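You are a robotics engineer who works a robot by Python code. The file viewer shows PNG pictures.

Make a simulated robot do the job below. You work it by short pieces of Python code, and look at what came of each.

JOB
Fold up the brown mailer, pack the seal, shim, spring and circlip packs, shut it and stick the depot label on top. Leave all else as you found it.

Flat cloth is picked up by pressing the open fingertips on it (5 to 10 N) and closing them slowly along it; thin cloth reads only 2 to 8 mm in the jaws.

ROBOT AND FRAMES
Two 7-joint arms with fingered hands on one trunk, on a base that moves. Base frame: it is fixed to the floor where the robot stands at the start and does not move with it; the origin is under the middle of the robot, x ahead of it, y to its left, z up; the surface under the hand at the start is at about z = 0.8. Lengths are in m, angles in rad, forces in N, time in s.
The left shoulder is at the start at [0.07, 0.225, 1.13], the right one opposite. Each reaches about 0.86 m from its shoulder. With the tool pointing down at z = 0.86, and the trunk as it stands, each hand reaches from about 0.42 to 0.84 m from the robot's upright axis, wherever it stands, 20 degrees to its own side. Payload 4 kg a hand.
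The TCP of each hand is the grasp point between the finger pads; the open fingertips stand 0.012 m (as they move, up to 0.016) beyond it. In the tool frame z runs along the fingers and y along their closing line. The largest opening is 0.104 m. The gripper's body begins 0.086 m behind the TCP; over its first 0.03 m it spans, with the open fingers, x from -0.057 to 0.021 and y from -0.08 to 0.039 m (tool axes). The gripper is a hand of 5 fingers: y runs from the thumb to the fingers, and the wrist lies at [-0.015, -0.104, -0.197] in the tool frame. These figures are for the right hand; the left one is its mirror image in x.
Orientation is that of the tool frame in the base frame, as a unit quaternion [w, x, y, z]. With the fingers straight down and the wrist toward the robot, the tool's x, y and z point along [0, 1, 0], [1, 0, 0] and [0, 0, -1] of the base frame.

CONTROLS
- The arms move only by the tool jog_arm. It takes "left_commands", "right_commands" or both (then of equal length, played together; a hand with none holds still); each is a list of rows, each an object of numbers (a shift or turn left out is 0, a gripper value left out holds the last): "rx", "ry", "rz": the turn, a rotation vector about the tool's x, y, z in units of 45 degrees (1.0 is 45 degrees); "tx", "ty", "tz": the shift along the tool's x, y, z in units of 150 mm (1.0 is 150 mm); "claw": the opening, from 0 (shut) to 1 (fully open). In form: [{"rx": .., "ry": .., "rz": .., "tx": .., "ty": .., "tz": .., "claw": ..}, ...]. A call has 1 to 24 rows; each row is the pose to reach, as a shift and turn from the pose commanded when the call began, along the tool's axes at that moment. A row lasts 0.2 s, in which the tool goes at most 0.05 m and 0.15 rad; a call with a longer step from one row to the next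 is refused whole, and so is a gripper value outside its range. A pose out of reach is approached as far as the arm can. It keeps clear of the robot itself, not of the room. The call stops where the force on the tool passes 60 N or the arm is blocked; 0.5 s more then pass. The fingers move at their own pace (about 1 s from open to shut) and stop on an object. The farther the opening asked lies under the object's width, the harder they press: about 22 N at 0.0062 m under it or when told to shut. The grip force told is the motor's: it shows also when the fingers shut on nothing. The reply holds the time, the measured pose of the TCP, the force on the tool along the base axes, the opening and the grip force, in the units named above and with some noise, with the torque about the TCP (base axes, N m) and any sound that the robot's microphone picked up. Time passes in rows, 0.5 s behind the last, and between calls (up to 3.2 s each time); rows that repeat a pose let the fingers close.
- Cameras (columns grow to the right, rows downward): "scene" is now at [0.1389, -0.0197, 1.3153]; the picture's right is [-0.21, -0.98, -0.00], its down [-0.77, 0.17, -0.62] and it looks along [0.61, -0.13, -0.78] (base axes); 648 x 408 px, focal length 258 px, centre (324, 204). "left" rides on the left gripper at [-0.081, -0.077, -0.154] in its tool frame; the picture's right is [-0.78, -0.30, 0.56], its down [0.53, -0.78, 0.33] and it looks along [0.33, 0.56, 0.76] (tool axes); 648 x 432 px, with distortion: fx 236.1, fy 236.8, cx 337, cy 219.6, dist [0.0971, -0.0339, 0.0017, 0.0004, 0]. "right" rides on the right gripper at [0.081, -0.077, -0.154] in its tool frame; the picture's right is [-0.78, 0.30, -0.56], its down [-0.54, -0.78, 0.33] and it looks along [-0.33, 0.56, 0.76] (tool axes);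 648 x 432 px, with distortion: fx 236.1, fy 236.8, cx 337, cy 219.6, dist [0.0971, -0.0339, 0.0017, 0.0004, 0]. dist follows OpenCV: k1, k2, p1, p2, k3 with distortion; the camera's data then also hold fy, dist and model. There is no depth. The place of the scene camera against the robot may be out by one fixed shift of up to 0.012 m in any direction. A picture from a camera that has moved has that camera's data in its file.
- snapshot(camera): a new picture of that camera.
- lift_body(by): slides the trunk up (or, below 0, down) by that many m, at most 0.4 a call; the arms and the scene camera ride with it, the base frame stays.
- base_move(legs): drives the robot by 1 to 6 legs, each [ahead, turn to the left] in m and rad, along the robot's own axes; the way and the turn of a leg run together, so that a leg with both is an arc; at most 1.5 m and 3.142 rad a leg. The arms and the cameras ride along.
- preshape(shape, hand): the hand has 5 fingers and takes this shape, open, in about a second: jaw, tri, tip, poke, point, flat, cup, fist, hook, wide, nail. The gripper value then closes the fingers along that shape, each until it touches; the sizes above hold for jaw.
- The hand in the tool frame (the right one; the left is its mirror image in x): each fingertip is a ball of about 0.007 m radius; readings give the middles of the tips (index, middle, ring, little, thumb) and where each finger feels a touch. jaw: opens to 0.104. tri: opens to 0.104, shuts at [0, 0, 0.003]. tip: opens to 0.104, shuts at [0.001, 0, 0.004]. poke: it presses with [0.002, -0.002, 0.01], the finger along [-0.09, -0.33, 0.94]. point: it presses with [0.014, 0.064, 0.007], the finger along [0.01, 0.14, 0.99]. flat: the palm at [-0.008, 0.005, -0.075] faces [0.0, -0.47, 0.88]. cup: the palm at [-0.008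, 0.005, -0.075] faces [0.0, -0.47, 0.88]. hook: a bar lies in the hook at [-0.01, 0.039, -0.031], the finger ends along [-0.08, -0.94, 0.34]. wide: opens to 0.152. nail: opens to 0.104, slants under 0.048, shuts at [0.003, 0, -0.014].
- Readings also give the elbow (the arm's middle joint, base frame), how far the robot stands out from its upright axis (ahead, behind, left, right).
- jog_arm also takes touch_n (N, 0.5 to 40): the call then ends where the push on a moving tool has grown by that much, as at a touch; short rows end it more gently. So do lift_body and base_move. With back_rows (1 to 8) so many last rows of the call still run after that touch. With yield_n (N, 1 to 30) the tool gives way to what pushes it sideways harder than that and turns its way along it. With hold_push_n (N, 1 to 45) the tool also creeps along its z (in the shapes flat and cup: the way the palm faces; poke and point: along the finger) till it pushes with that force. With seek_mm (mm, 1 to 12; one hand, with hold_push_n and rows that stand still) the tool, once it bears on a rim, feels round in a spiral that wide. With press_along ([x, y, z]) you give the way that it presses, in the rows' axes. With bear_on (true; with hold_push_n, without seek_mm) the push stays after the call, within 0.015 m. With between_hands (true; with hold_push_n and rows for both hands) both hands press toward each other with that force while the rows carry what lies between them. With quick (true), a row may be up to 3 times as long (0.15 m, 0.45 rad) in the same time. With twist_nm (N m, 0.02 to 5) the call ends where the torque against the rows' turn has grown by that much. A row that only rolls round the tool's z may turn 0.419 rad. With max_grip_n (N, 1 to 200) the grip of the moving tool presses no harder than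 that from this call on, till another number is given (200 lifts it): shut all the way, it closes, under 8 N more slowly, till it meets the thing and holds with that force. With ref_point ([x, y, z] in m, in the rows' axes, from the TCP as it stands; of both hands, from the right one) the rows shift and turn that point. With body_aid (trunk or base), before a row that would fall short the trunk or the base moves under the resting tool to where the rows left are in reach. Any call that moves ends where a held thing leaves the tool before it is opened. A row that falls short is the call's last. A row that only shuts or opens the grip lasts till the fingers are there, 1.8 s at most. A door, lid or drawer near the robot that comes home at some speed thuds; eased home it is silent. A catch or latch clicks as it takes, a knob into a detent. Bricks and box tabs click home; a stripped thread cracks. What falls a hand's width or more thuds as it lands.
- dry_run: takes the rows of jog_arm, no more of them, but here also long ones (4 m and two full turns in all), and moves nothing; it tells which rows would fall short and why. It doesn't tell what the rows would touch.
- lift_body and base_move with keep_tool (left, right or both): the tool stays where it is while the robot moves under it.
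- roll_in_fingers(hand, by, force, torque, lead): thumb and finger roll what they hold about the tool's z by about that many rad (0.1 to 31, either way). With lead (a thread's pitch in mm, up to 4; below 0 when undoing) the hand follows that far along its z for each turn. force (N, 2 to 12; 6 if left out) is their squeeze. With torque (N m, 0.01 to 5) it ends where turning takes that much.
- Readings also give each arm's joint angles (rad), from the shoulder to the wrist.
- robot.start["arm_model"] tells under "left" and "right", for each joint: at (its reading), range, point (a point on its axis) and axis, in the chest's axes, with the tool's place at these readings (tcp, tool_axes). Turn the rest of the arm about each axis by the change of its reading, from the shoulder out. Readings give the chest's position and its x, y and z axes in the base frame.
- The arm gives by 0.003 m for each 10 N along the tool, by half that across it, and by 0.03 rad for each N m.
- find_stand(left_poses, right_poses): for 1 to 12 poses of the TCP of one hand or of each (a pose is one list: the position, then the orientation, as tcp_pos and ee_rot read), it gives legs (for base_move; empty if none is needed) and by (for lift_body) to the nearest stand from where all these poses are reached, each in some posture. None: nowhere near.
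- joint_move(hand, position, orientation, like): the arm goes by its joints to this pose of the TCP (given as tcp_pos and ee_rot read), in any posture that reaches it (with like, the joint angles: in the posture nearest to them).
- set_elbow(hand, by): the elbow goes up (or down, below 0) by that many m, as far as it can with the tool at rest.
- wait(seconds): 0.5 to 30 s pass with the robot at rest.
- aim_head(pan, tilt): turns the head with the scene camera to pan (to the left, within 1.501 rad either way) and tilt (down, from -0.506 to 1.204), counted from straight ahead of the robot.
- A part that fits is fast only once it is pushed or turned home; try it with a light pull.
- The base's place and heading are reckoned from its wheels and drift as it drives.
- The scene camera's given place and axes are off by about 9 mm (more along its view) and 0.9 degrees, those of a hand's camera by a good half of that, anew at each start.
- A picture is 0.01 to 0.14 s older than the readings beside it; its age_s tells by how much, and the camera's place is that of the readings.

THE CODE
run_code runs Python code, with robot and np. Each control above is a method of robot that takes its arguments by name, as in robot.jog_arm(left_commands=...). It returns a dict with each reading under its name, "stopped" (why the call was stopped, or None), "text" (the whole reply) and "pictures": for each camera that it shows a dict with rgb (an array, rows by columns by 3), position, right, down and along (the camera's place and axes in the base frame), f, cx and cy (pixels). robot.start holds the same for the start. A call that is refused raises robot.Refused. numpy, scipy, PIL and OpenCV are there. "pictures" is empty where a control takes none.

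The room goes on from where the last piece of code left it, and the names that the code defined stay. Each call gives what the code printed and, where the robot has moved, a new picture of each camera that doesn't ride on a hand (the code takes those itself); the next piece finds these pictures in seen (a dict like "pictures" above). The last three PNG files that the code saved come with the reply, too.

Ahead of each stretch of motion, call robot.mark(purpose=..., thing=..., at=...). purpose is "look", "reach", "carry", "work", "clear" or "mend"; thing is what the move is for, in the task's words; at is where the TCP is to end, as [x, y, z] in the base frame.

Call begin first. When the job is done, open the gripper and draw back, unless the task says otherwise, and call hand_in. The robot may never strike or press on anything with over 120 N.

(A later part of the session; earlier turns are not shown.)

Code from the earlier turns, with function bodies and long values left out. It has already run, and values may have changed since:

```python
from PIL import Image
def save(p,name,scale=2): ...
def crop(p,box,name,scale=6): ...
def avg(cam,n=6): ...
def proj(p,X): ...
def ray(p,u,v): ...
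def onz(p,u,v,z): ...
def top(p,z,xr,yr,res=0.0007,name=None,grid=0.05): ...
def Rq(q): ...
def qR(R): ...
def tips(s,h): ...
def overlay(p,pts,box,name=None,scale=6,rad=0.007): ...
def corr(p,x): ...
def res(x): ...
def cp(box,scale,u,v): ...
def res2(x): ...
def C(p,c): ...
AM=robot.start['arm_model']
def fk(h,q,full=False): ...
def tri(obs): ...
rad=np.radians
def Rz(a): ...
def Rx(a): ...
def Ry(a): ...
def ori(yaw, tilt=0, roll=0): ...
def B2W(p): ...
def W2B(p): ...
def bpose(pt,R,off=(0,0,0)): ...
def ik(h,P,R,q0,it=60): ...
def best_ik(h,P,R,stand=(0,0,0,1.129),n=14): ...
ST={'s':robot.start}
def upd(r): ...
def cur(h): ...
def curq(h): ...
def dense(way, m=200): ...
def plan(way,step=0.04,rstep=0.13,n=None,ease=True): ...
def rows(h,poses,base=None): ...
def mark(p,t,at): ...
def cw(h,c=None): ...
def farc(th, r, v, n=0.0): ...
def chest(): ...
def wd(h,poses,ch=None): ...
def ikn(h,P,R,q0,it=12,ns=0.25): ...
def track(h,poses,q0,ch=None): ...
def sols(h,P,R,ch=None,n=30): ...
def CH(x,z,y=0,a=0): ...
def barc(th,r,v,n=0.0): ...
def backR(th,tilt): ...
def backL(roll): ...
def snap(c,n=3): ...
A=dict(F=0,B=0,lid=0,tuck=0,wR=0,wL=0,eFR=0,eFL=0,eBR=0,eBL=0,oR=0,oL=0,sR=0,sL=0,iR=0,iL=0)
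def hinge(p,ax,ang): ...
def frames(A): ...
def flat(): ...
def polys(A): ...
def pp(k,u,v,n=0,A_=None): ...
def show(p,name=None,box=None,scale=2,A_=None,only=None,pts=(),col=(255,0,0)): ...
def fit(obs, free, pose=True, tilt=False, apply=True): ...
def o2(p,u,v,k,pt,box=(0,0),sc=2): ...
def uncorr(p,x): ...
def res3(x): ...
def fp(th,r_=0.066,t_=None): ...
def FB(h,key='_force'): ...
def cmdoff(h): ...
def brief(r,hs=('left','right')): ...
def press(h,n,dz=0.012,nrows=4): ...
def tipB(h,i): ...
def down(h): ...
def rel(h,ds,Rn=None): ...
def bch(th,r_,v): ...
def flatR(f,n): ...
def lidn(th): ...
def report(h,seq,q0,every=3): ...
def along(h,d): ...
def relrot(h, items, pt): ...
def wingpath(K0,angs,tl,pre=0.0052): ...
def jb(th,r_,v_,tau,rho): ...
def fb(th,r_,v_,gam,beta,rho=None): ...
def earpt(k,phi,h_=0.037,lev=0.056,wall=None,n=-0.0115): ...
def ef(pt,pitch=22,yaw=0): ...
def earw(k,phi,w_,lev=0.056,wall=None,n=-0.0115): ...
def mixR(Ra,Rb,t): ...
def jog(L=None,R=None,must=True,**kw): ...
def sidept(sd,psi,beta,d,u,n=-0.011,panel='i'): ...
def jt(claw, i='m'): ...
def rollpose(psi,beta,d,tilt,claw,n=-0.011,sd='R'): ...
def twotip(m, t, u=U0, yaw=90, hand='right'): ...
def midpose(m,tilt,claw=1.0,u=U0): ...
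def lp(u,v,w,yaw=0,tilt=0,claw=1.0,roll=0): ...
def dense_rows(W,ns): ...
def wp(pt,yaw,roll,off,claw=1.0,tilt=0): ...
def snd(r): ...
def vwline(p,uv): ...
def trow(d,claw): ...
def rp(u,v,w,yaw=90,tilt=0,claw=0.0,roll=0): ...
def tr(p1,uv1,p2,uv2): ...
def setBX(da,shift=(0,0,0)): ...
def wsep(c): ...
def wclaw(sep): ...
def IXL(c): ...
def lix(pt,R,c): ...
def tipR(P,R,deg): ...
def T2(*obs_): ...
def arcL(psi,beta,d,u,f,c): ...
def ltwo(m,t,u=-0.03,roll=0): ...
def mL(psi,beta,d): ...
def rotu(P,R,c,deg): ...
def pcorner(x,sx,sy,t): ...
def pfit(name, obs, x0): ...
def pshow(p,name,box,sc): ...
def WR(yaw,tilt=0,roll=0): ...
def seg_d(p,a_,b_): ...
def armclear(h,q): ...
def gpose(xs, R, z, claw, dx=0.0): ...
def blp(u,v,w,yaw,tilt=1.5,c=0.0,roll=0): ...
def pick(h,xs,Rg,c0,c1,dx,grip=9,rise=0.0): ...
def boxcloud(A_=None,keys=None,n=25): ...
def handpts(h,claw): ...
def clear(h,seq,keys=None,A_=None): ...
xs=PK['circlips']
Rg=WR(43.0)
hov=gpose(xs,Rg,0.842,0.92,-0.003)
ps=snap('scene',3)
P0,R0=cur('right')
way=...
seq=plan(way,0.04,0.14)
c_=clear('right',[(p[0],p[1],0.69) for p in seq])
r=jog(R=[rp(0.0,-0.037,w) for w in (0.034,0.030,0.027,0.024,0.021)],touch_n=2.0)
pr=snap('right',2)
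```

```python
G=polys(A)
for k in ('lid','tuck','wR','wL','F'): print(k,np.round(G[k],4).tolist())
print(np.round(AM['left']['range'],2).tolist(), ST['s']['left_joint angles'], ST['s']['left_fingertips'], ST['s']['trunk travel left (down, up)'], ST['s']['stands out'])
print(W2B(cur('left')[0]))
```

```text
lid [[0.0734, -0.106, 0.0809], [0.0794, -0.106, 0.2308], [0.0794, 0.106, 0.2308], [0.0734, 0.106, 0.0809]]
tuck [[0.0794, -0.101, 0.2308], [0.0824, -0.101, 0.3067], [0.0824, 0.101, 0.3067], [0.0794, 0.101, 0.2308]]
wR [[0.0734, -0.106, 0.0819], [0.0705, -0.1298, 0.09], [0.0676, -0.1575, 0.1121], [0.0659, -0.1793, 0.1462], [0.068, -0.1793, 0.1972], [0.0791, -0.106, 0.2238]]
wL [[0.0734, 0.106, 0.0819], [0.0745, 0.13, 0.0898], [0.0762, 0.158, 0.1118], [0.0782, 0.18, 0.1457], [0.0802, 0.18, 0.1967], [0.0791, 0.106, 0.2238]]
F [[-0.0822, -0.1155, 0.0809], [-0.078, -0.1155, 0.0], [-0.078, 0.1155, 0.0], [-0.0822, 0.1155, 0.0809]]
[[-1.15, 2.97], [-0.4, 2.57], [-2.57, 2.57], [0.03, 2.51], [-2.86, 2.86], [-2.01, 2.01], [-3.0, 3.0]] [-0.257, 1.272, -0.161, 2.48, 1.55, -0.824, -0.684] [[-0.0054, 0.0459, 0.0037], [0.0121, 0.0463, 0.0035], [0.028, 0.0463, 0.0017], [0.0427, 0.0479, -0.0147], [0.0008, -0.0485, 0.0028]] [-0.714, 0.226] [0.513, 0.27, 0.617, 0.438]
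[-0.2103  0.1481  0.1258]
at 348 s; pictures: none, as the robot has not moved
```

```python
HG=np.array([0.0734,0,0.0809])
def lidpt(psi,r,v=0.0): return HG+np.array([-r*np.sin(rad(psi)),v,r*np.cos(rad(psi))])
def tuckpt(psi,th,s,v=0.0,n=0.0):
    a_=rad(psi+th); return lidpt(psi,0.15,v)+s*np.array([-np.sin(a_),0,np.cos(a_)])+n*np.array([np.cos(a_),0,np.sin(a_)])
def wingpt(h,psi,th,r,d,n=0.0):
    sg=1 if h=='left' else -1; t=rad(th); p=rad(psi)
    fw=np.array([-np.cos(p),0,-np.sin(p)]); out=np.array([0,sg,0.])
    return lidpt(psi,r,sg*0.106)+d*(np.cos(t)*out+np.sin(t)*fw)+n*(np.sin(t)*out-np.cos(t)*fw)
def hp(pt,R,c,off=(0,0,0.003)): P,Rw=bpose(pt,R,off); return (P,Rw,c)
def wori(h,beta,pitch,roll=0):
    R=ori(-beta,0,90-pitch) if h=='right' else ori(beta,0,-(90-pitch))
    return R@Rz(rad(roll if h=='right' else -roll))
# (a) left
PL,RL=cur('left')
wayL=[(PL,RL,0.52),lp(-0.10,0.11,0.25,-35,25,0.45),lp(0.02,0.06,0.325,-8,30,0.38),lp(0.078,0.04,0.325,0,30,0.35),hp(tuckpt(-2.3,0,0.058,0.04),ori(0,28),0.3)]
sL=plan(wayL,0.045,0.13); print(len(sL),clear('left',[(p[0],p[1],p[2]*1.45) for p in sL]))
fold=[hp(tuckpt(-2.3-10*t/100,t,0.058,0.04),ori(0,28+0.5*t),0.0) for t in np.linspace(0,100,9)[1:]]
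T=report('left',sL+fold,ST['s']['left_joint angles'],2)
qLa=T[-1][0]
for h in ('right','left'):
  for p0,p1 in ((10,10),(10,25),(20,30)):
    s=[hp(wingpt(h,-5+5*t/98,t,0.108,0.06),wori(h,22+42*t/98,p0),0) for t in np.linspace(0,98,8)]+[hp(wingpt(h,ps_,98,0.108,0.06),wori(h,64,p0+(p1-p0)*ps_/45),0) for ps_ in (15,30,45)]
    q0=np.array(ST['s']['right_joint angles'])*(1 if h=='right' else np.array([1,1,1,1,1,1,1]))
    pre=plan([cw('right',0),s[0]],0.04,0.13) if h=='right' else plan([fold[-1],s[0]],0.04,0.13)
    T=track(h,pre+s,q0 if h=='right' else qLa)[len(pre):]; w_=wd(h,s)
    print(h,p0,p1)
    for i in (0,4,7,10): print('  ',np.round(T[i][0],2),'err %.3f m %.2f'%T[i][1:3],T[i][3].round(2),w_[i])
```

```text
12 [0.096 0.106 0.124 0.141 0.123 0.102 0.081 0.058 0.04  0.034 0.026 0.023]
0 [-0.24  1.28 -0.14  2.5   1.53 -0.79 -0.58] err 0.002 m 0.01 [0.2  0.54 1.12] 0.24
2 [-0.05  1.21 -0.15  2.5   1.31 -0.8  -0.15] err 0.042 m 0.01 [0.21 0.54 1.1 ] 0.22
4 [ 0.27  0.99 -0.3   2.5   0.99 -1.03  0.29] err 0.059 m 0.01 [0.27 0.5  1.04] 0.21
6 [ 0.67  0.69 -0.56  2.5   0.66 -1.41  0.62] err 0.036 m 0.01 [0.38 0.43 1.02] 0.22
8 [ 0.94  0.45 -0.82  2.41  0.36 -1.64  0.84] err 0.000 m 0.11 [0.45 0.36 1.05] 0.27
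10 [ 1.05  0.32 -0.98  2.15  0.21 -1.66  0.96] err 0.000 m 0.35 [0.48 0.31 1.07] 0.34
12 [ 1.    0.38 -1.09  2.21  0.06 -1.58  1.05] err 0.000 m 0.30 [0.47 0.33 1.06] 0.32
14 [ 0.89  0.45 -1.21  2.29 -0.3  -1.46  1.15] err 0.000 m 0.22 [0.44 0.35 1.03] 0.3
16 [ 0.74  0.5  -1.3   2.26 -0.72 -1.31  1.29] err 0.000 m 0.25 [0.4  0.37 1.  ] 0.31
18 [ 0.6   0.52 -1.34  2.13 -1.15 -1.19  1.53] err 0.000 m 0.38 [0.37 0.37 0.98] 0.35
19 [ 0.56  0.5  -1.36  2.02 -1.36 -1.17  1.69] err 0.000 m 0.49 [0.36 0.37 0.97] 0.37
right 10 10
   [-0.27  0.32  0.14  2.22  0.79 -0.57  1.08] err 0.000 m 0.29 [ 0.13 -0.33  0.91] 0.32
   [-0.52 -0.27 -0.06  2.43 -0.12 -0.47  1.31] err 0.000 m 0.08 [ 0.06 -0.13  0.93] 0.26
   [-0.56 -0.39 -0.42  2.28 -1.45 -0.6   2.33] err 0.000 m 0.01 [ 0.05 -0.09  0.95] 0.3
   [-0.53  0.06 -0.67  2.14 -1.62 -1.04  2.83] err 0.000 m 0.17 [ 0.04 -0.23  0.93] 0.34
right 10 25
   [-0.27  0.32  0.14  2.22  0.79 -0.57  1.08] err 0.000 m 0.29 [ 0.13 -0.33  0.91] 0.32
   [-0.52 -0.27 -0.06  2.43 -0.12 -0.47  1.31] err 0.000 m 0.08 [ 0.06 -0.13  0.93] 0.26
   [-0.56 -0.39 -0.42  2.28 -1.45 -0.6   2.33] err 0.000 m 0.01 [ 0.05 -0.09  0.95] 0.3
   [-0.52 -0.03 -0.67  2.27 -1.37 -1.12  2.36] err 0.000 m 0.24 [ 0.04 -0.2   0.92] 0.31
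right 20 30
   [-0.21  0.35  0.13  2.29  0.61 -0.79  1.19] err 0.000 m 0.22 [ 0.15 -0.34  0.91] 0.3
   [-0.42 -0.11 -0.16  2.5  -0.37 -0.81  1.51] err 0.001 m 0.01 [ 0.08 -0.18  0.91] 0.24
   [-0.38 -0.2  -0.55  2.35 -1.23 -1.03  2.08] err 0.000 m 0.17 [ 0.09 -0.14  0.91] 0.29
   [-0.43  0.02 -0.73  2.3  -1.27 -1.3   2.25] err 0.000 m 0.22 [ 0.07 -0.21  0.91] 0.3
left 10 10
   [ 0.67  0.98 -1.05  1.81  0.19  0.02  2.32] err 0.000 m 0.68 [0.33 0.49 1.07] 0.43
   [-0.04  0.58 -0.43  2.22 -0.17 -0.57  2.13] err 0.000 m 0.29 [0.21 0.4  0.94] 0.32
   [-0.2   0.11 -0.51  2.26 -0.75 -0.77  2.13] err 0.000 m 0.25 [0.15 0.26 0.89] 0.31
   [-0.49  0.13 -0.45  2.19 -1.12 -0.5   2.48] err 0.000 m 0.33 [0.06 0.26 0.92] 0.33
left 10 25
   [ 0.67  0.98 -1.05  1.81  0.19  0.02  2.32] err 0.000 m 0.68 [0.33 0.49 1.07] 0.43
   [-0.04  0.58 -0.43  2.22 -0.17 -0.57  2.13] err 0.000 m 0.29 [0.21 0.4  0.94] 0.32
   [-0.2   0.11 -0.51  2.26 -0.75 -0.77  2.13] err 0.000 m 0.25 [0.15 0.26 0.89] 0.31
   [-0.33  0.24 -0.6   2.31 -0.79 -0.93  2.1 ] err 0.000 m 0.20 [0.11 0.3  0.91] 0.3
left 20 30
   [ 0.9   1.04 -1.28  1.87  0.47 -0.13  2.07] err 0.000 m 0.64 [0.35 0.5  1.11] 0.41
   [ 0.18  0.76 -0.63  2.29 -0.12 -0.83  2.22] err 0.000 m 0.23 [0.26 0.45 0.98] 0.3
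   [ 0.06  0.34 -0.73  2.32 -0.63 -1.21  2.18] err 0.000 m 0.19 [0.23 0.33 0.9 ] 0.29
   [-0.14  0.4  -0.77  2.34 -0.72 -1.22  2.18] err 0.000 m 0.17 [0.17 0.35 0.91] 0.29
at 348 s; pictures: none, as the robot has not moved
```

```python
c0,Rc0=chest()
for back in (0.08,0.12):
  ch=(c0-[back,0,0],Rc0); print('BACK',back)
  qL=ikn('left',Rc0.T@(PL-ch[0]),Rc0.T@RL,np.array(ST['s']['left_joint angles']))[0]
  T=track('left',sL+fold,qL,ch); print(' tuck: err',max(t[1] for t in T).round(3),'min margin',min(t[2] for t in T).round(2),np.round(T[11][0],2),np.round(T[-1][0],2),wd('left',sL+fold,ch).min(),wd('left',sL+fold,ch).max())
  qLa=T[-1][0]
  for h in ('right','left'):
    for p0,p1 in ((15,25),(25,35)):
        s=[hp(wingpt(h,-5+5*t/98,t,0.108,0.06),wori(h,22+42*t/98,p0),0) for t in np.linspace(0,98,8)]+[hp(wingpt(h,ps_,98,0.108,0.06),wori(h,64,p0+(p1-p0)*ps_/45),0) for ps_ in (15,30,45)]
        q0=np.array(ST['s']['right_joint angles'])
        pre=plan([cw('right',0),s[0]],0.04,0.13) if h=='right' else plan([fold[-1],s[0]],0.04,0.13)
        T=track(h,pre+s,q0 if h=='right' else qLa,ch)[len(pre):]; w_=wd(h,s,ch)
        print(h,p0,p1)
        for i in (0,4,7,10): print('  ',np.round(T[i][0],2),'err %.3f m %.2f'%T[i][1:3],T[i][3].round(2),w_[i])
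```

```text
BACK 0.08
 tuck: err 0.0 min margin 0.17 [ 1.04  0.29 -0.94  1.87  0.22 -1.41  0.86] [ 0.54  0.41 -1.12  1.81 -1.38 -0.92  1.78] 0.29 0.43
right 15 25
   [ 0.02  0.37  0.03  2.02  0.65 -0.67  1.19] err 0.000 m 0.49 [ 0.14 -0.34  0.91] 0.37
   [-0.18 -0.12 -0.1   2.27 -0.32 -0.74  1.56] err 0.000 m 0.24 [ 0.08 -0.18  0.89] 0.31
   [-0.15 -0.22 -0.43  2.14 -1.15 -0.97  2.16] err 0.000 m 0.18 [ 0.09 -0.14  0.9 ] 0.34
   [-0.22 -0.   -0.62  2.13 -1.16 -1.23  2.29] err 0.000 m 0.38 [ 0.06 -0.21  0.89] 0.35
right 25 35
   [ 0.09  0.42 -0.02  2.07  0.52 -0.88  1.28] err 0.000 m 0.44 [ 0.16 -0.36  0.92] 0.36
   [-0.06  0.07 -0.22  2.31 -0.38 -1.09  1.67] err 0.000 m 0.20 [ 0.11 -0.24  0.89] 0.29
   [ 0.01 -0.09 -0.53  2.17 -0.98 -1.33  2.02] err 0.000 m 0.31 [ 0.14 -0.18  0.89] 0.33
   [-0.11  0.01 -0.66  2.17 -1.01 -1.47  2.1 ] err 0.000 m 0.35 [ 0.1  -0.21  0.89] 0.34
left 15 25
   [ 1.12  0.88 -1.49  1.52  0.51  0.1   2.17] err 0.000 m 0.83 [0.32 0.47 1.12] 0.49
   [ 0.28  0.59 -0.55  2.01  0.   -0.64  2.07] err 0.000 m 0.50 [0.21 0.4  0.95] 0.38
   [ 0.13  0.2  -0.56  2.08 -0.56 -0.96  2.14] err 0.000 m 0.43 [0.18 0.28 0.9 ] 0.36
   [-0.04  0.29 -0.61  2.14 -0.62 -1.01  2.14] err 0.000 m 0.37 [0.12 0.31 0.9 ] 0.34
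left 25 35
   [ 1.32  0.89 -1.69  1.58  1.   -0.04  1.71] err 0.000 m 0.87 [0.34 0.47 1.16] 0.48
   [ 0.49  0.72 -0.76  2.05  0.08 -0.85  2.13] err 0.000 m 0.46 [0.25 0.44 1.  ] 0.37
   [ 0.38  0.38 -0.78  2.11 -0.38 -1.29  2.21] err 0.000 m 0.40 [0.25 0.34 0.93] 0.35
   [ 0.2   0.42 -0.81  2.17 -0.45 -1.34  2.15] err 0.000 m 0.34 [0.19 0.35 0.92] 0.33
BACK 0.12
 tuck: err 0.0 min margin 0.31 [ 1.07  0.26 -0.91  1.71  0.24 -1.31  0.8 ] [ 0.55  0.34 -1.02  1.68 -1.43 -0.81  1.84] 0.32 0.46
right 15 25
   [ 0.14  0.38 -0.04  1.89  0.65 -0.65  1.2 ] err 0.000 m 0.62 [ 0.14 -0.34  0.92] 0.41
   [-0.05 -0.09 -0.1   2.16 -0.33 -0.76  1.6 ] err 0.000 m 0.31 [ 0.08 -0.19  0.89] 0.34
   [-0.01 -0.2  -0.39  2.02 -1.09 -1.    2.17] err 0.000 m 0.20 [ 0.09 -0.15  0.9 ] 0.37
   [-0.1  -0.01 -0.59  2.04 -1.08 -1.24  2.28] err 0.000 m 0.39 [ 0.06 -0.21  0.89] 0.37
right 25 35
   [ 0.21  0.43 -0.09  1.93  0.53 -0.85  1.28] err 0.000 m 0.58 [ 0.16 -0.36  0.93] 0.4
   [ 0.06  0.09 -0.23  2.19 -0.35 -1.09  1.7 ] err 0.000 m 0.32 [ 0.11 -0.25  0.89] 0.33
   [ 0.13 -0.07 -0.5   2.05 -0.92 -1.34  2.04] err 0.000 m 0.33 [ 0.14 -0.19  0.9 ] 0.37
   [ 0.02  0.01 -0.63  2.07 -0.93 -1.47  2.1 ] err 0.000 m 0.41 [ 0.1  -0.21  0.89] 0.36
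left 15 25
   [ 1.24  0.78 -1.63  1.34  0.54  0.2   2.23] err 0.000 m 0.77 [0.31 0.44 1.14] 0.53
   [ 0.39  0.56 -0.58  1.87  0.07 -0.6   2.03] err 0.000 m 0.64 [0.2  0.39 0.96] 0.41
   [ 0.23  0.18 -0.53  1.96 -0.51 -0.92  2.13] err 0.000 m 0.55 [0.17 0.28 0.9 ] 0.39
   [ 0.07  0.27 -0.59  2.03 -0.55 -0.99  2.12] err 0.000 m 0.48 [0.12 0.31 0.9 ] 0.37
left 25 35
   [ 1.52  0.75 -1.99  1.39  1.03  0.13  1.86] err 0.000 m 0.58 [0.33 0.44 1.2 ] 0.52
   [ 0.59  0.68 -0.79  1.91  0.14 -0.79  2.09] err 0.000 m 0.61 [0.24 0.42 1.01] 0.4
   [ 0.47  0.37 -0.77  1.99 -0.33 -1.23  2.22] err 0.000 m 0.53 [0.23 0.33 0.95] 0.38
   [ 0.31  0.41 -0.8   2.06 -0.37 -1.3   2.16] err 0.000 m 0.45 [0.18 0.35 0.93] 0.36
at 348 s; pictures: none, as the robot has not moved
```

```python
P0,R0=cur('right')
mark('clear','circlip pack',rp(-0.025,-0.12,0.125)[0])
r=jog(R=[(P0,R0,0.80)],must=False)
way=[(P0,R0,0.80),rp(0.0,-0.037,0.07,90,0,0.80),rp(-0.008,-0.05,0.108,88,0,0.76),rp(-0.025,-0.12,0.125,80,0,0.6)]
seq=plan(way,0.04,0.14); print(clear('right',seq))
r=jog(R=seq)
mark('reach','mailer lid',cur('left')[0])
r=upd(robot.base_move(legs=[[-0.12,0.0]],keep_tool='both')); brief(r); print(ST['s']['robot x, y, heading'],ST['s']['chest position'])
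ps=snap('scene',4); show(ps,'a.png',(200,80,440,270),4)
```

```text
t 348.9 stopped: 
  right W [ 0.5734 -0.0626  0.8308] B [ 0.0011 -0.0379  0.0275] FB [-0.1  0.6 -0.6] w 0.0816 q [ 0.43  0.46 -0.65  1.84  1.01 -1.33 -0.61] elb [ 0.33 -0.36  0.95]
  * left_mean force [-0.2, 0.02, -0.17]
  * right_mean force [-0.06, 0.06, 0.61]
[0.011 0.016 0.025 0.034 0.037]
t 350.4 stopped: 
  right W [ 0.5312 -0.1324  0.9289] B [-0.0241 -0.1154  0.1256] FB [-0.3 -0.3 -0.2] w 0.0604 q [ 0.37  0.68 -0.43  2.22  1.11 -1.49 -0.3 ] elb [ 0.3  -0.42  0.98]
t 353.2 stopped: 
  left W [0.4107 0.1641 0.9304] B [-0.2089  0.1459  0.1271] FB [ 0.5  0.2 -1. ] w 0.0794 q [ 0.3   0.95 -0.42  2.11  1.57 -1.16 -0.74] elb [0.16 0.49 1.04]
  right W [ 0.5303 -0.1366  0.9296] B [-0.0241 -0.1197  0.1263] FB [ 0.2 -0.8  0.1] w 0.0618 q [ 0.65  0.53 -0.51  1.76  1.13 -1.49 -0.5 ] elb [ 0.26 -0.38  1.  ]
[0.0093, 0.0059, -0.013] [0.008, 0.0052, 1.219]
at 353 s; pictures: scene, a.png
```

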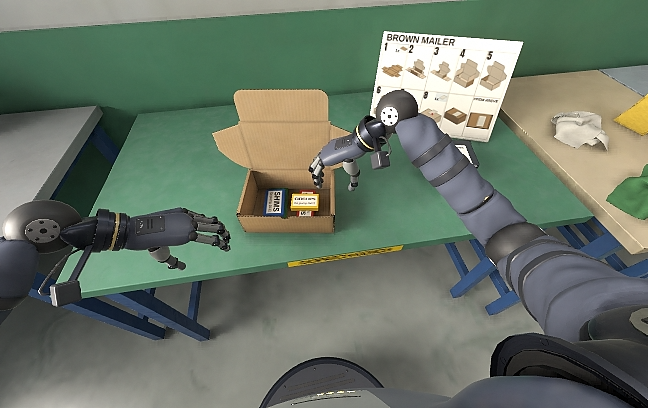

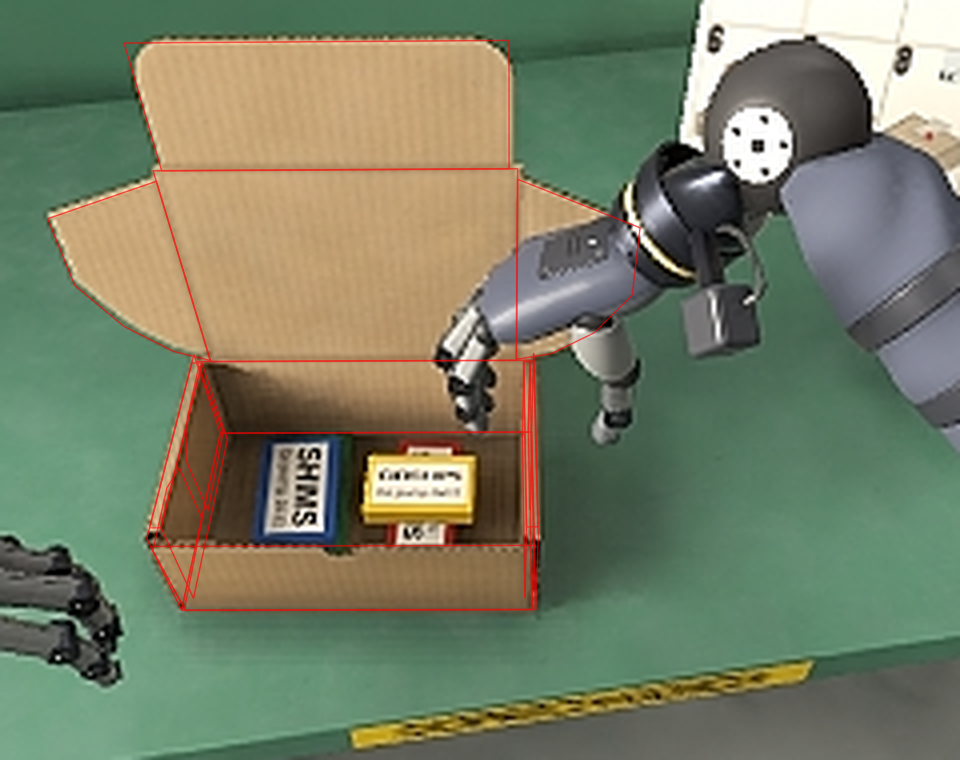

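```python
PL,RL=cur('left'); PR,RR=cur('right')
wayL=[(PL,RL,0.52),lp(-0.10,0.115,0.245,-35,22,0.45),lp(0.02,0.06,0.322,-8,28,0.38),lp(0.078,0.04,0.322,0,28,0.35),hp(tuckpt(-2.3,0,0.058,0.04),ori(0,28),0.3)]
Rw=wori('right',30,25)
endR=hp(wingpt('right',-5,3,0.108,0.06),Rw,0.5,(0,0,0.058))
mid=hp((0.0,-0.2,0.175),mixR(ori(80),Rw,0.55),0.5)
wayR=[(PR,RR,0.6),mid,endR]
sR=plan(wayR,0.045,0.14); n=len(sR); sL=plan(wayL,0.045,0.13,n=n); print(n)
print(clear('left',[(p[0],p[1],p[2]*1.45) for p in sL])); print(clear('right',sR))
T=report('left',sL,ST['s']['left_joint angles'],4); T=report('right',sR,ST['s']['right_joint angles'],4)
jog(L=sL,R=sR,dry=True);
```

```text
17
[0.094 0.098 0.107 0.119 0.133 0.136 0.122 0.108 0.094 0.079 0.062 0.047 0.035 0.028 0.038 0.025 0.023]
[0.032 0.024 0.015 0.007 0.001 0.01  0.018 0.024 0.028 0.03  0.028 0.026 0.028 0.035 0.044 0.048 0.044]
0 [ 0.32  0.96 -0.43  2.13  1.56 -1.13 -0.68] err 0.000 m 0.38 [0.16 0.49 1.04] 0.35
4 [ 0.5   0.91 -0.46  2.19  1.31 -1.04 -0.19] err 0.000 m 0.32 [0.2  0.48 1.04] 0.33
8 [ 0.76  0.71 -0.59  2.18  0.88 -1.17  0.32] err 0.000 m 0.33 [0.27 0.43 1.04] 0.33
12 [ 1.03  0.43 -0.8   1.98  0.45 -1.36  0.69] err 0.000 m 0.53 [0.35 0.35 1.07] 0.38
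16 [ 1.11  0.3  -0.97  1.72  0.26 -1.3   0.87] err 0.000 m 0.70 [0.37 0.31 1.09] 0.45
0 [ 0.63  0.58 -0.51  1.78  1.18 -1.43 -0.45] err 0.000 m 0.58 [ 0.25 -0.4   1.  ] 0.43
4 [ 0.42  0.77 -0.32  1.87  1.32 -1.13 -0.14] err 0.000 m 0.64 [ 0.19 -0.45  1.01] 0.41
8 [ 0.17  0.82 -0.12  1.98  1.25 -0.86  0.29] err 0.000 m 0.53 [ 0.13 -0.46  1.  ] 0.38
12 [ 0.04  0.66  0.02  2.09  0.85 -0.81  0.9 ] err 0.000 m 0.43 [ 0.1  -0.42  0.96] 0.36
16 [ 0.1   0.4   0.04  2.13  0.4  -0.97  1.37] err 0.000 m 0.38 [ 0.12 -0.35  0.92] 0.35
17 rows: every row is in reach
at 353 s; pictures: scene
```

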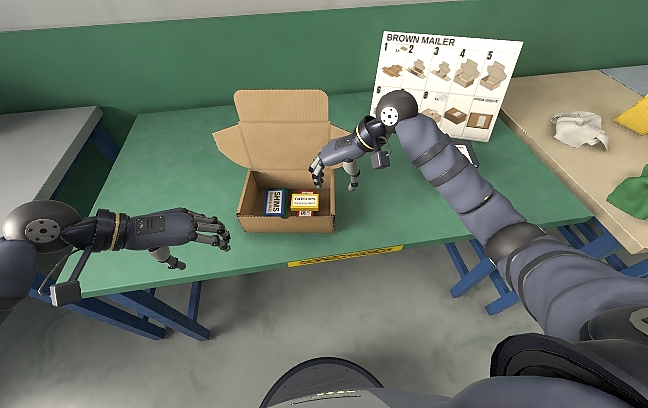

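```python
wayR=[(PR,RR,0.6),hp((-0.038,-0.175,0.15),mixR(ori(80),Rw,0.3),0.5),hp((-0.005,-0.225,0.185),mixR(ori(80),Rw,0.68),0.5),endR]
sR=plan(wayR,0.045,0.14); n=len(sR); sL=plan(wayL,0.045,0.13,n=n); c_=clear('right',sR); print(n,c_)
assert c_.min()>0.018
mark('reach','mailer tuck flap',sL[-1][0])
r=jog(L=sL,R=sR)
ps=snap('scene',2); pl=snap('left',2); pr=snap('right',2)
show(pl,'a.png',None,1.5,only=['lid','tuck','wL','wR'],pts=tips(ST['s'],'left')); show(pr,'b.png',None,1.5,only=['lid','tuck','wL','wR'],pts=tips(ST['s'],'right'))
print(W2B(tips(ST['s'],'left')))
```

```text
17 [0.037 0.037 0.035 0.033 0.03  0.032 0.042 0.049 0.052 0.052 0.048 0.045 0.042 0.042 0.045 0.051 0.044]
t 357.2 stopped: 
  left W [ 0.6694 -0.004   1.0937] B [0.0812 0.041  0.2904] FB [-0.6  0.3 -0.3] w 0.0453 q [ 1.01  0.23 -0.84  1.72  0.2  -1.33  0.74] elb [0.36 0.28 1.06]
  right W [ 0.5883 -0.2444  1.0184] B [ 0.0569 -0.2115  0.2151] FB [ 0.5 -0.1 -0.5] w 0.0517 q [ 0.13  0.18  0.17  2.12  0.42 -1.07  1.13] elb [ 0.14 -0.29  0.9 ]
[[0.1095 0.0353 0.3005]
 [0.11   0.0514 0.301 ]
 [0.1087 0.0681 0.3041]
 [0.1044 0.0845 0.3157]
 [0.0564 0.0418 0.274 ]]
at 357 s; pictures: scene, a.png, b.png
```

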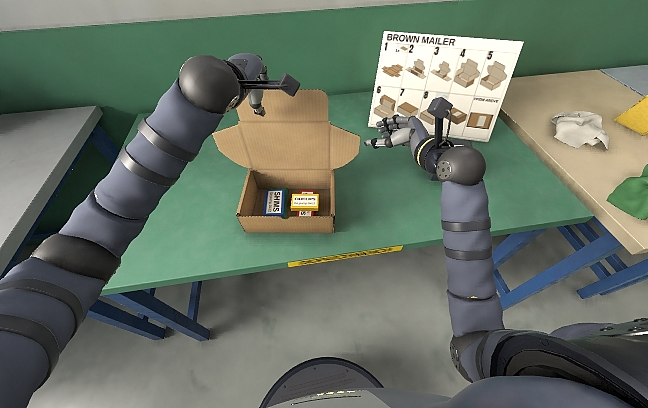

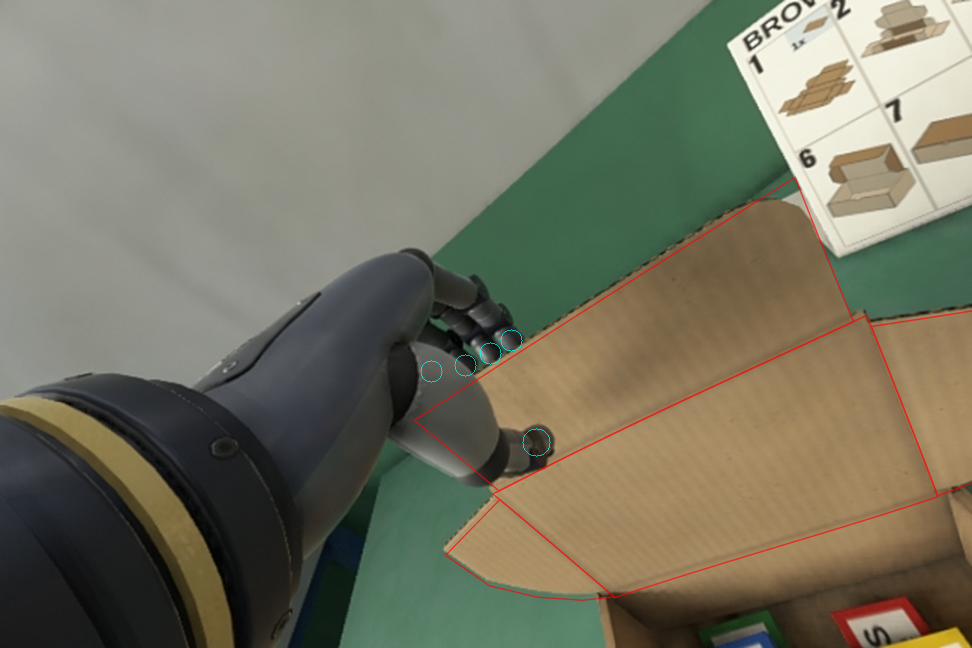

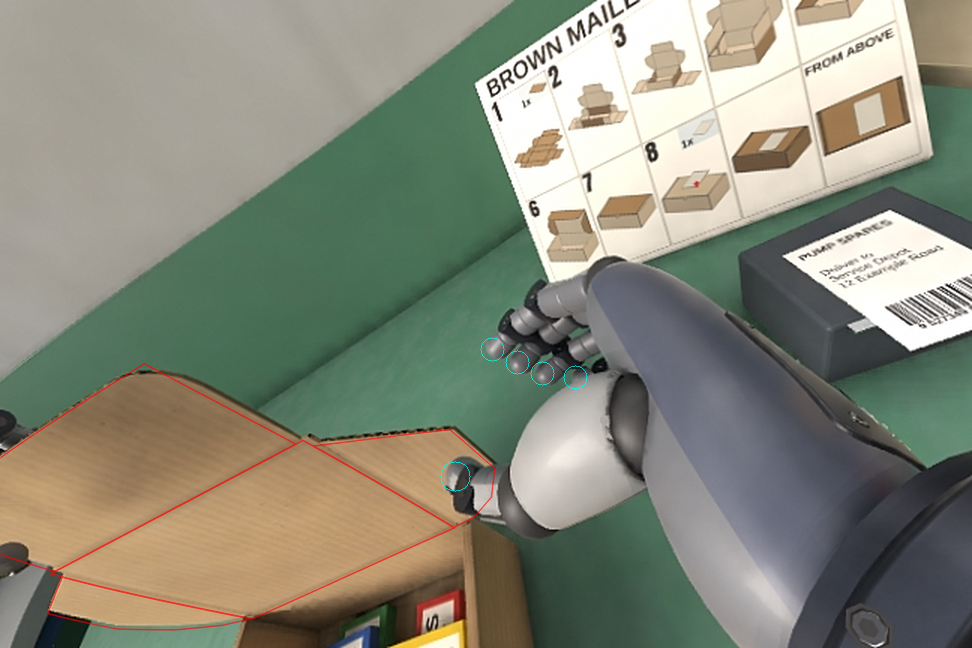

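```python
PR_lab1=snap('right',4)
mark('work','mailer tuck flap',B2W(tuckpt(-12,100,0.056,0.04)))
r=jog(L=[hp(tuckpt(-2.3,0,0.056,0.04),ori(0,28),0.0)],max_grip_n=12,must=False)
print(ST['s']['left_fingertips'],ST['s']['left_grasp_force'])
fold=[hp(tuckpt(-2.3-10*t/100,t,0.056,0.04),ori(0,28+0.5*t),0.0) for t in (10,22,35,48,60)]
r=jog(L=fold,must=False); snd(r)
ps=snap('scene',2); pl=snap('left',2); pr=snap('right',2)
A2=dict(A); A2['lid']=A['lid']-6; A2['tuck']=60
show(pl,'a.png',None,1.5,A_=A2,only=['lid','tuck','wL','wR','F']); show(pr,'b.png',None,1.5,A_=A2,only=['lid','tuck','wL','wR'])
```

```text
t 357.9 stopped: 
  left W [ 0.6679 -0.0057  1.0919] B [0.0802 0.039  0.2886] FB [-1.2  0.2  0.4] w 0.0328 q [ 1.01  0.23 -0.84  1.72  0.19 -1.33  0.74] elb [0.36 0.28 1.06]
[[-0.0058, 0.0214, 0.0037], [0.0116, 0.0217, 0.0044], [0.0268, 0.0221, 0.0006], [0.0435, 0.0241, -0.0119], [-0.0006, -0.0249, 0.003]] 0.0
t 359.4 stopped: 
  left W [0.6351 0.0036 1.0751] B [0.0461 0.0406 0.2718] FB [-2.3  1.   7.6] w 0.0046 q [ 0.64  0.34 -0.9   1.92 -0.56 -0.9   1.09] elb [0.28 0.32 0.97]
  * left_touch [[-0.0054, 0.0007, 0.0009], [0.0108, 0.0007, 0.0014], [0.0272, 0.0013, -0.0006], [0.0423, 0.0075, -0.0154], [-0.0004, -0.0039, 0.0043]]
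SOUND: []
at 359 s; pictures: scene, a.png, b.png
```

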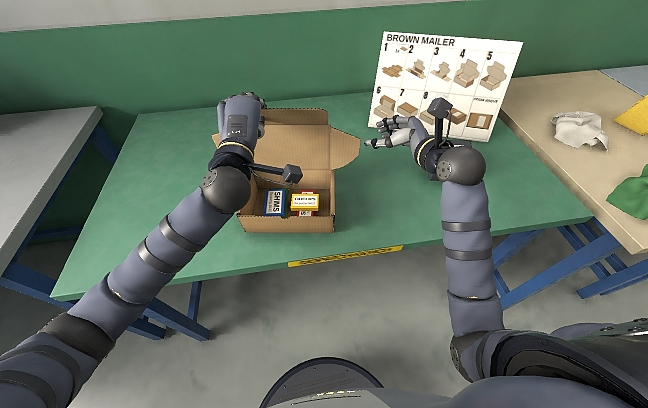

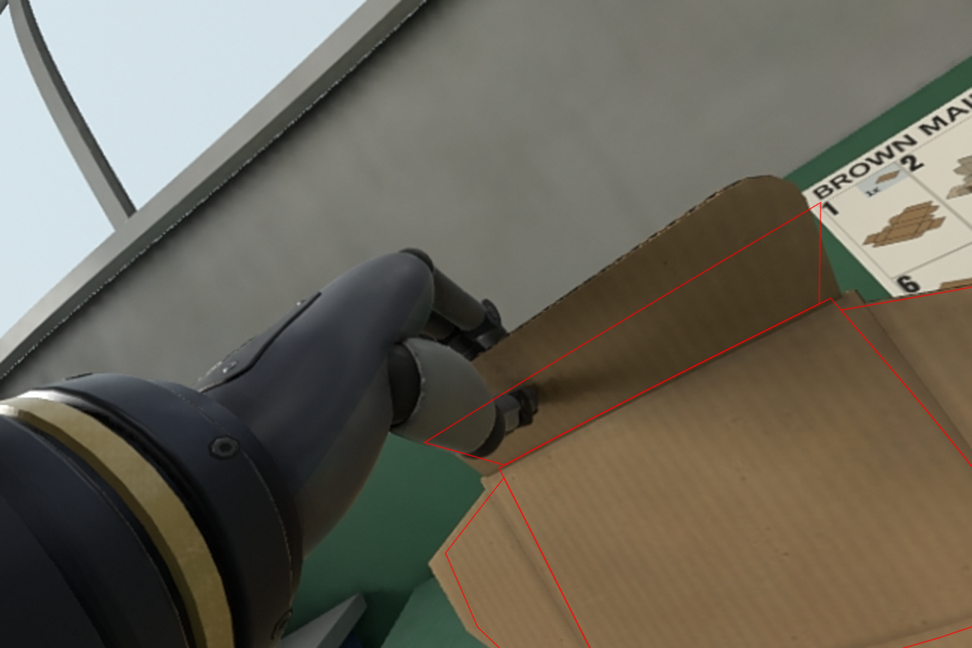

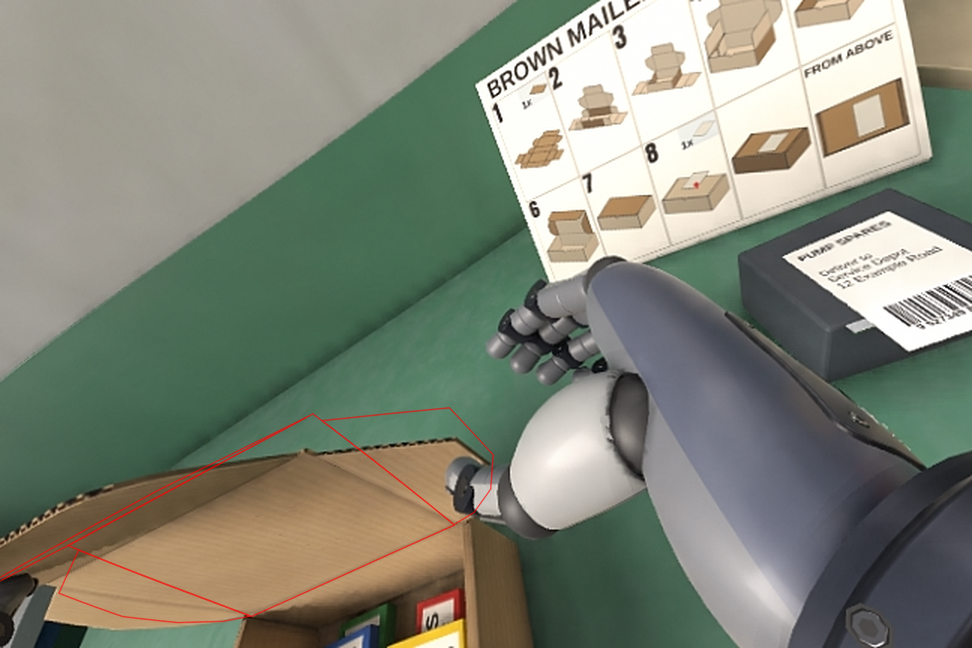

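```python
ims=[]
for lid,tk in ((-2.5,42),(-2.5,48)):
    A2=dict(A); A2['lid']=lid; A2['tuck']=tk
    ims.append(np.hstack([show(pl,None,(260,90,648,380),1.5,A_=A2,only=['lid','tuck','wL','wR']),show(pr,None,(0,142,388,432),1.5,A_=A2,only=['lid','tuck','wL','wR'])]))
Image.fromarray(np.vstack(ims)).save('a.png')
```

```text
at 359 s; pictures: a.png
```

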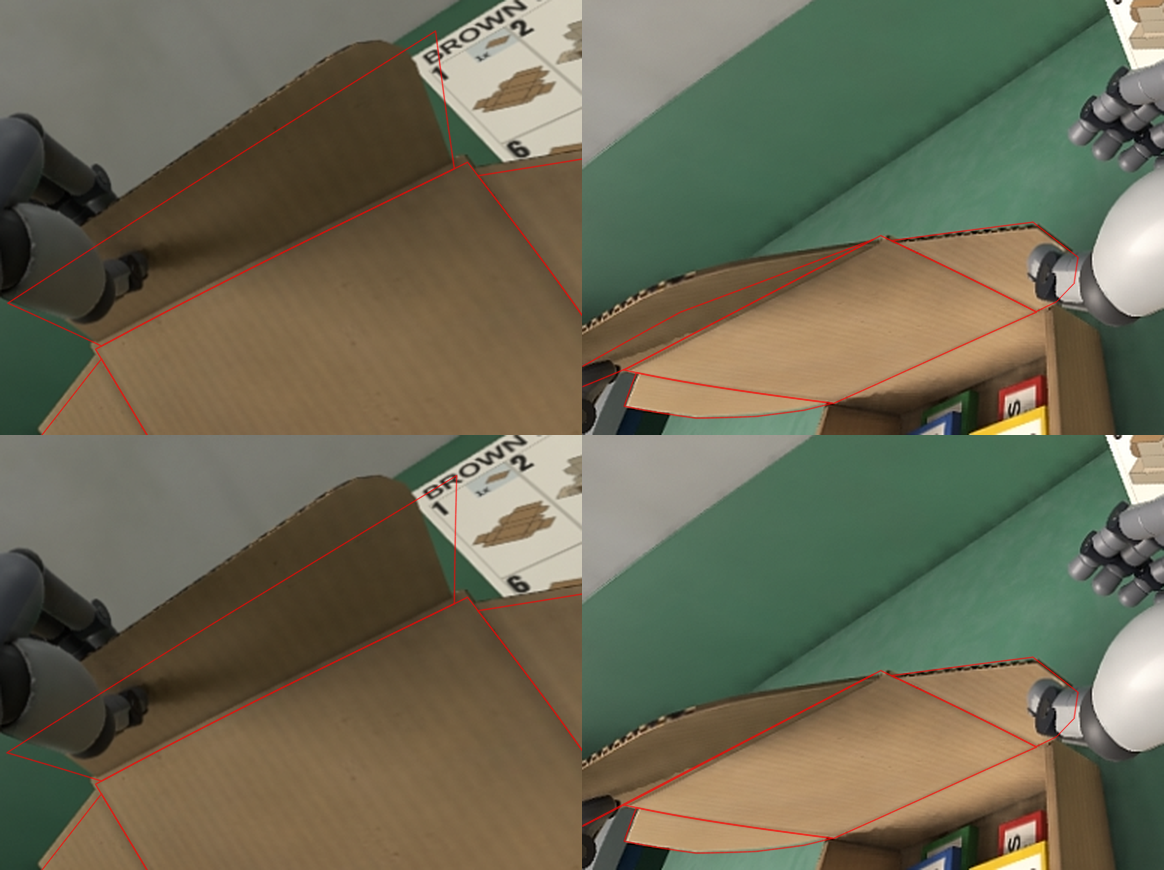

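```python
def fpose(t): 
    f=(t-32)/68; return hp(tuckpt(0.7-13*f,t,0.046,0.0405),ori(0,58+30*f),0.0)
fold=[fpose(t) for t in (40,52,64,76,88,100)]
print([W2B(p[0]).round(3).tolist() for p in fold])
r=jog(L=fold,must=False); snd(r)
ps=snap('scene',2); pl=snap('left',2); pr=snap('right',2)
A2=dict(A); A2['lid']=-15.5; A2['tuck']=100
show(pl,'a.png',None,1.5,A_=A2,only=['lid','tuck','wL','wR','F']); show(pr,'b.png',None,1.5,A_=A2,only=['lid','tuck','wL','wR'])
```

```text
[[0.044, 0.041, 0.268], [0.044, 0.041, 0.262], [0.045, 0.04, 0.255], [0.048, 0.041, 0.247], [0.051, 0.041, 0.239], [0.056, 0.04, 0.229]]
t 361.1 stopped: 
  left W [0.6439 0.003  1.0363] B [0.0548 0.042  0.233 ] FB [-1.6  2.2  4.5] w 0.0032 q [ 0.52  0.26 -0.96  1.5  -1.85 -0.85  2.18] elb [0.25 0.3  0.95]
  * left_touch [[-0.0047, -0.0003, 0.0031], [0.0097, -0.001, 0.0033], [0.0263, -0.0017, 0.0012], None, [-0.0007, -0.0042, 0.0021]]
SOUND: []
at 361 s; pictures: scene, a.png, b.png
```

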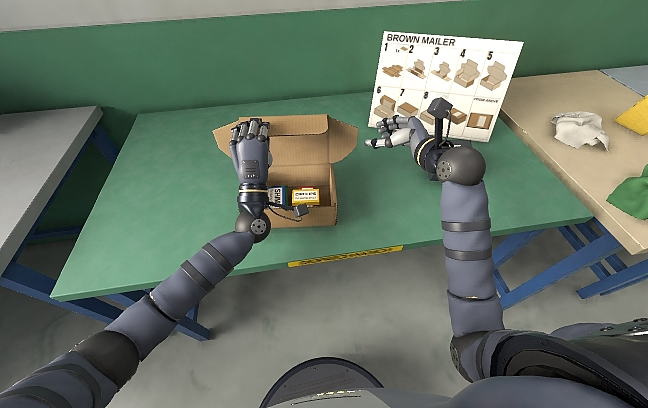

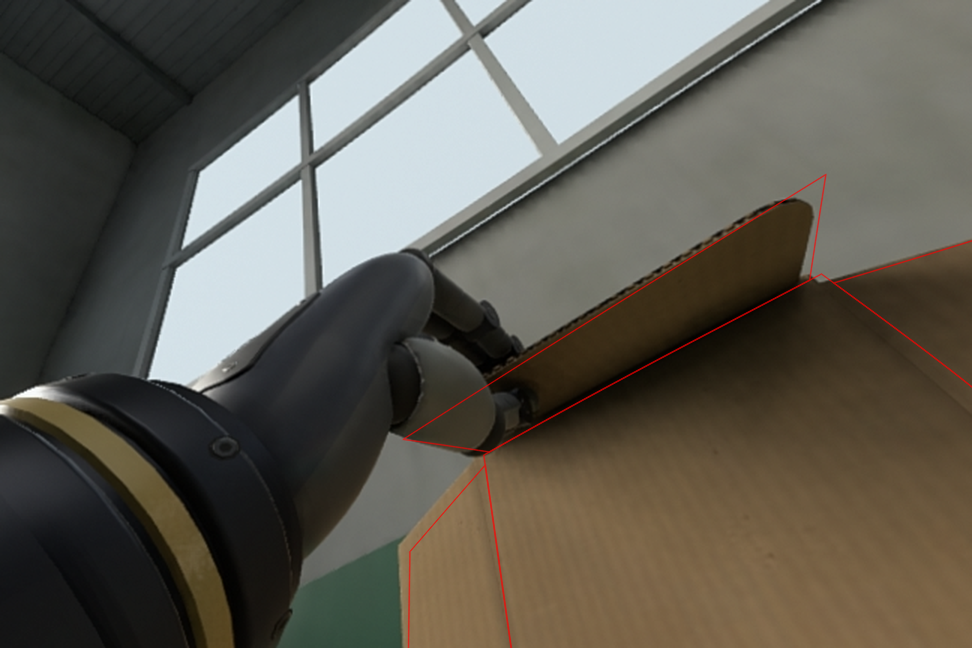

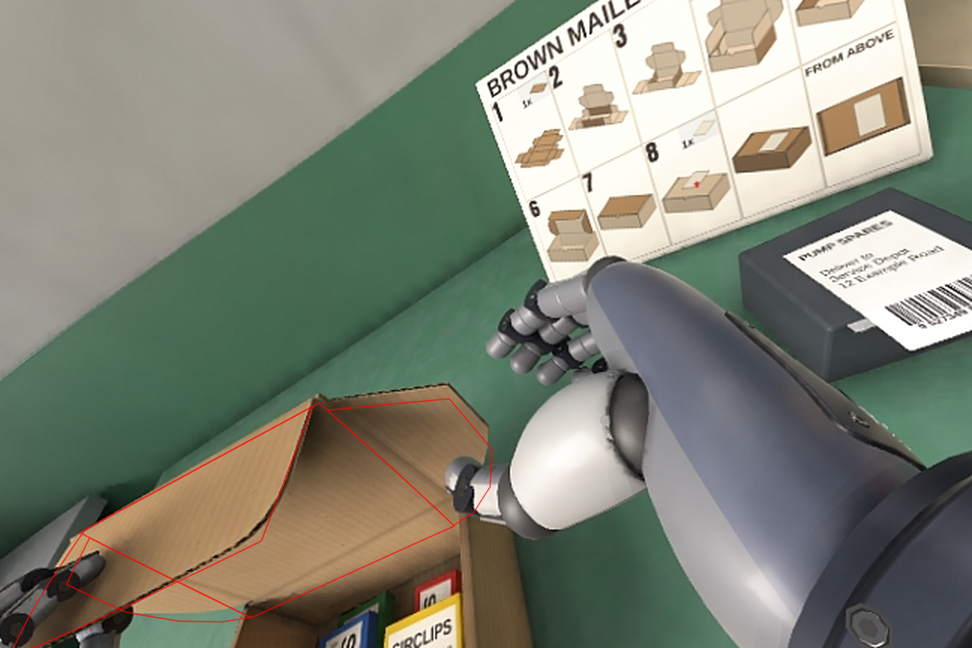

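```python
show(ps,'a.png',(200,100,380,250),6,A_=A2,only=['base','F','B','lid','tuck','wL','wR'])
show(ps,'b.png',(200,100,380,250),6,A_=A2,only=[])
```

```text
at 361 s; pictures: a.png, b.png
```

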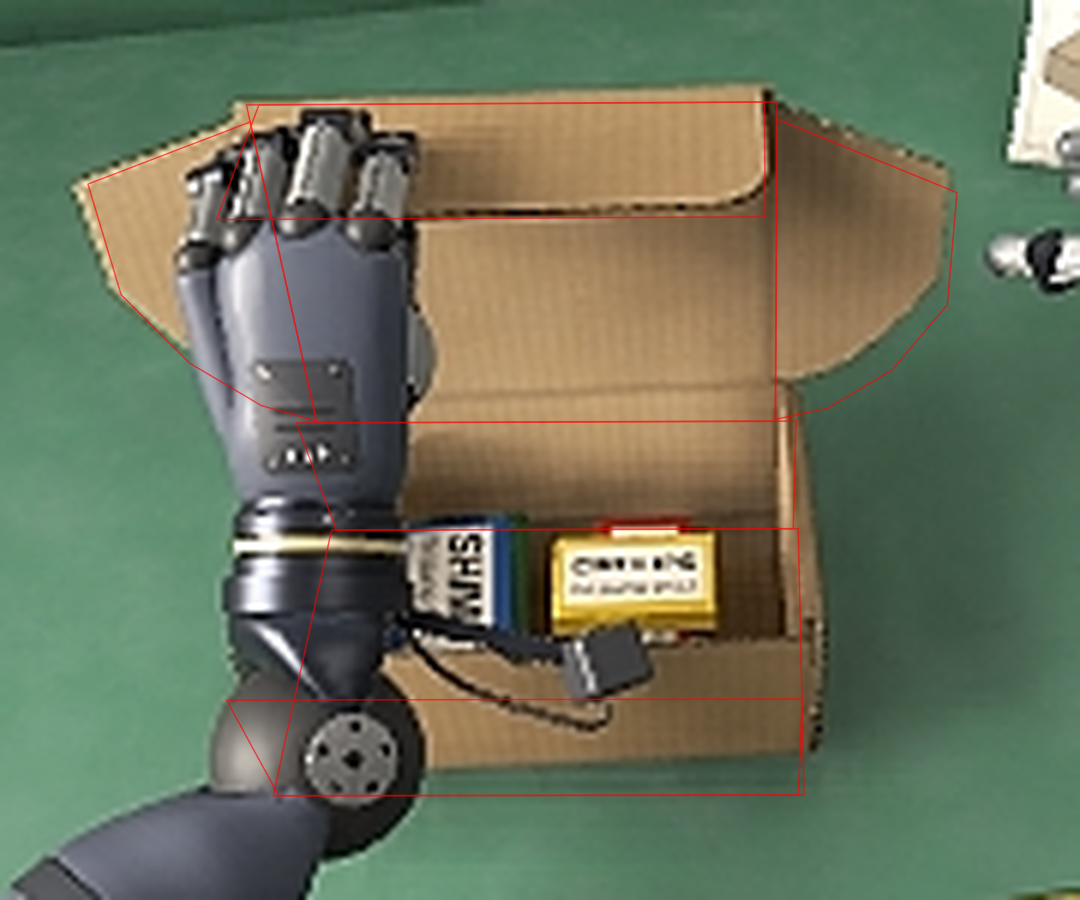

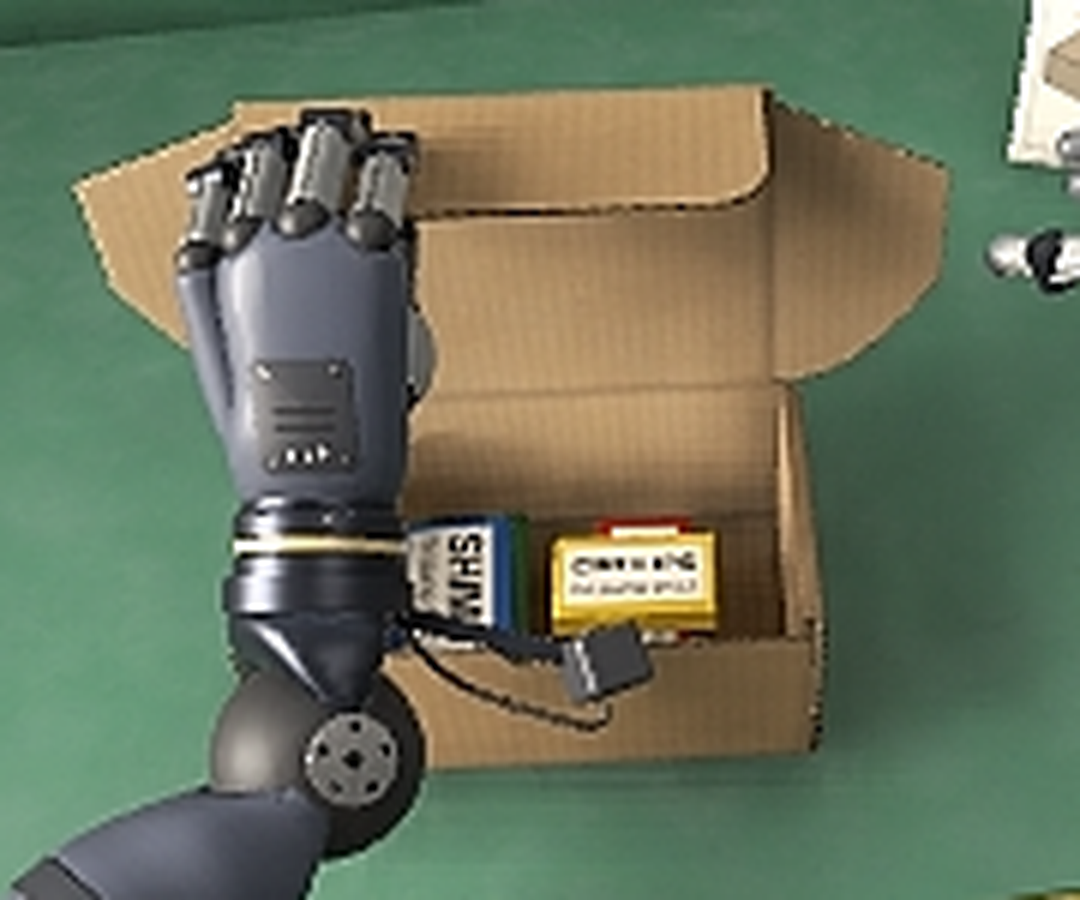

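```python
mark('clear','mailer tuck flap',fpose(62)[0])
s=[fpose(88),fpose(76),fpose(66),fpose(62)[:2]+(0.3,),fpose(62)[:2]+(0.3,),fpose(62)[:2]+(0.3,)]
r=jog(L=s,must=False); snd(r)
ps=snap('scene',2); pr=snap('right',2)
A2=dict(A); A2['lid']=-4; A2['tuck']=50
show(ps,'a.png',(200,80,380,250),5,A_=A2,only=['base','F','B','lid','tuck','wL','wR']); show(pr,'b.png',None,1.5,A_=A2,only=['lid','tuck','wL','wR'])
```

```text
t 362.8 stopped: 
  left W [0.6351 0.0029 1.0609] B [0.0463 0.0399 0.2576] FB [-0.5  0.3  0. ] w 0.035 q [ 0.44  0.25 -0.78  1.82 -1.1  -0.63  1.39] elb [0.23 0.29 0.94]
  * left_mean force [0.01, 0.17, 0.43]
  * right_mean force [-0.03, -0.03, 0.06]
SOUND: []
at 363 s; pictures: scene, a.png, b.png
```

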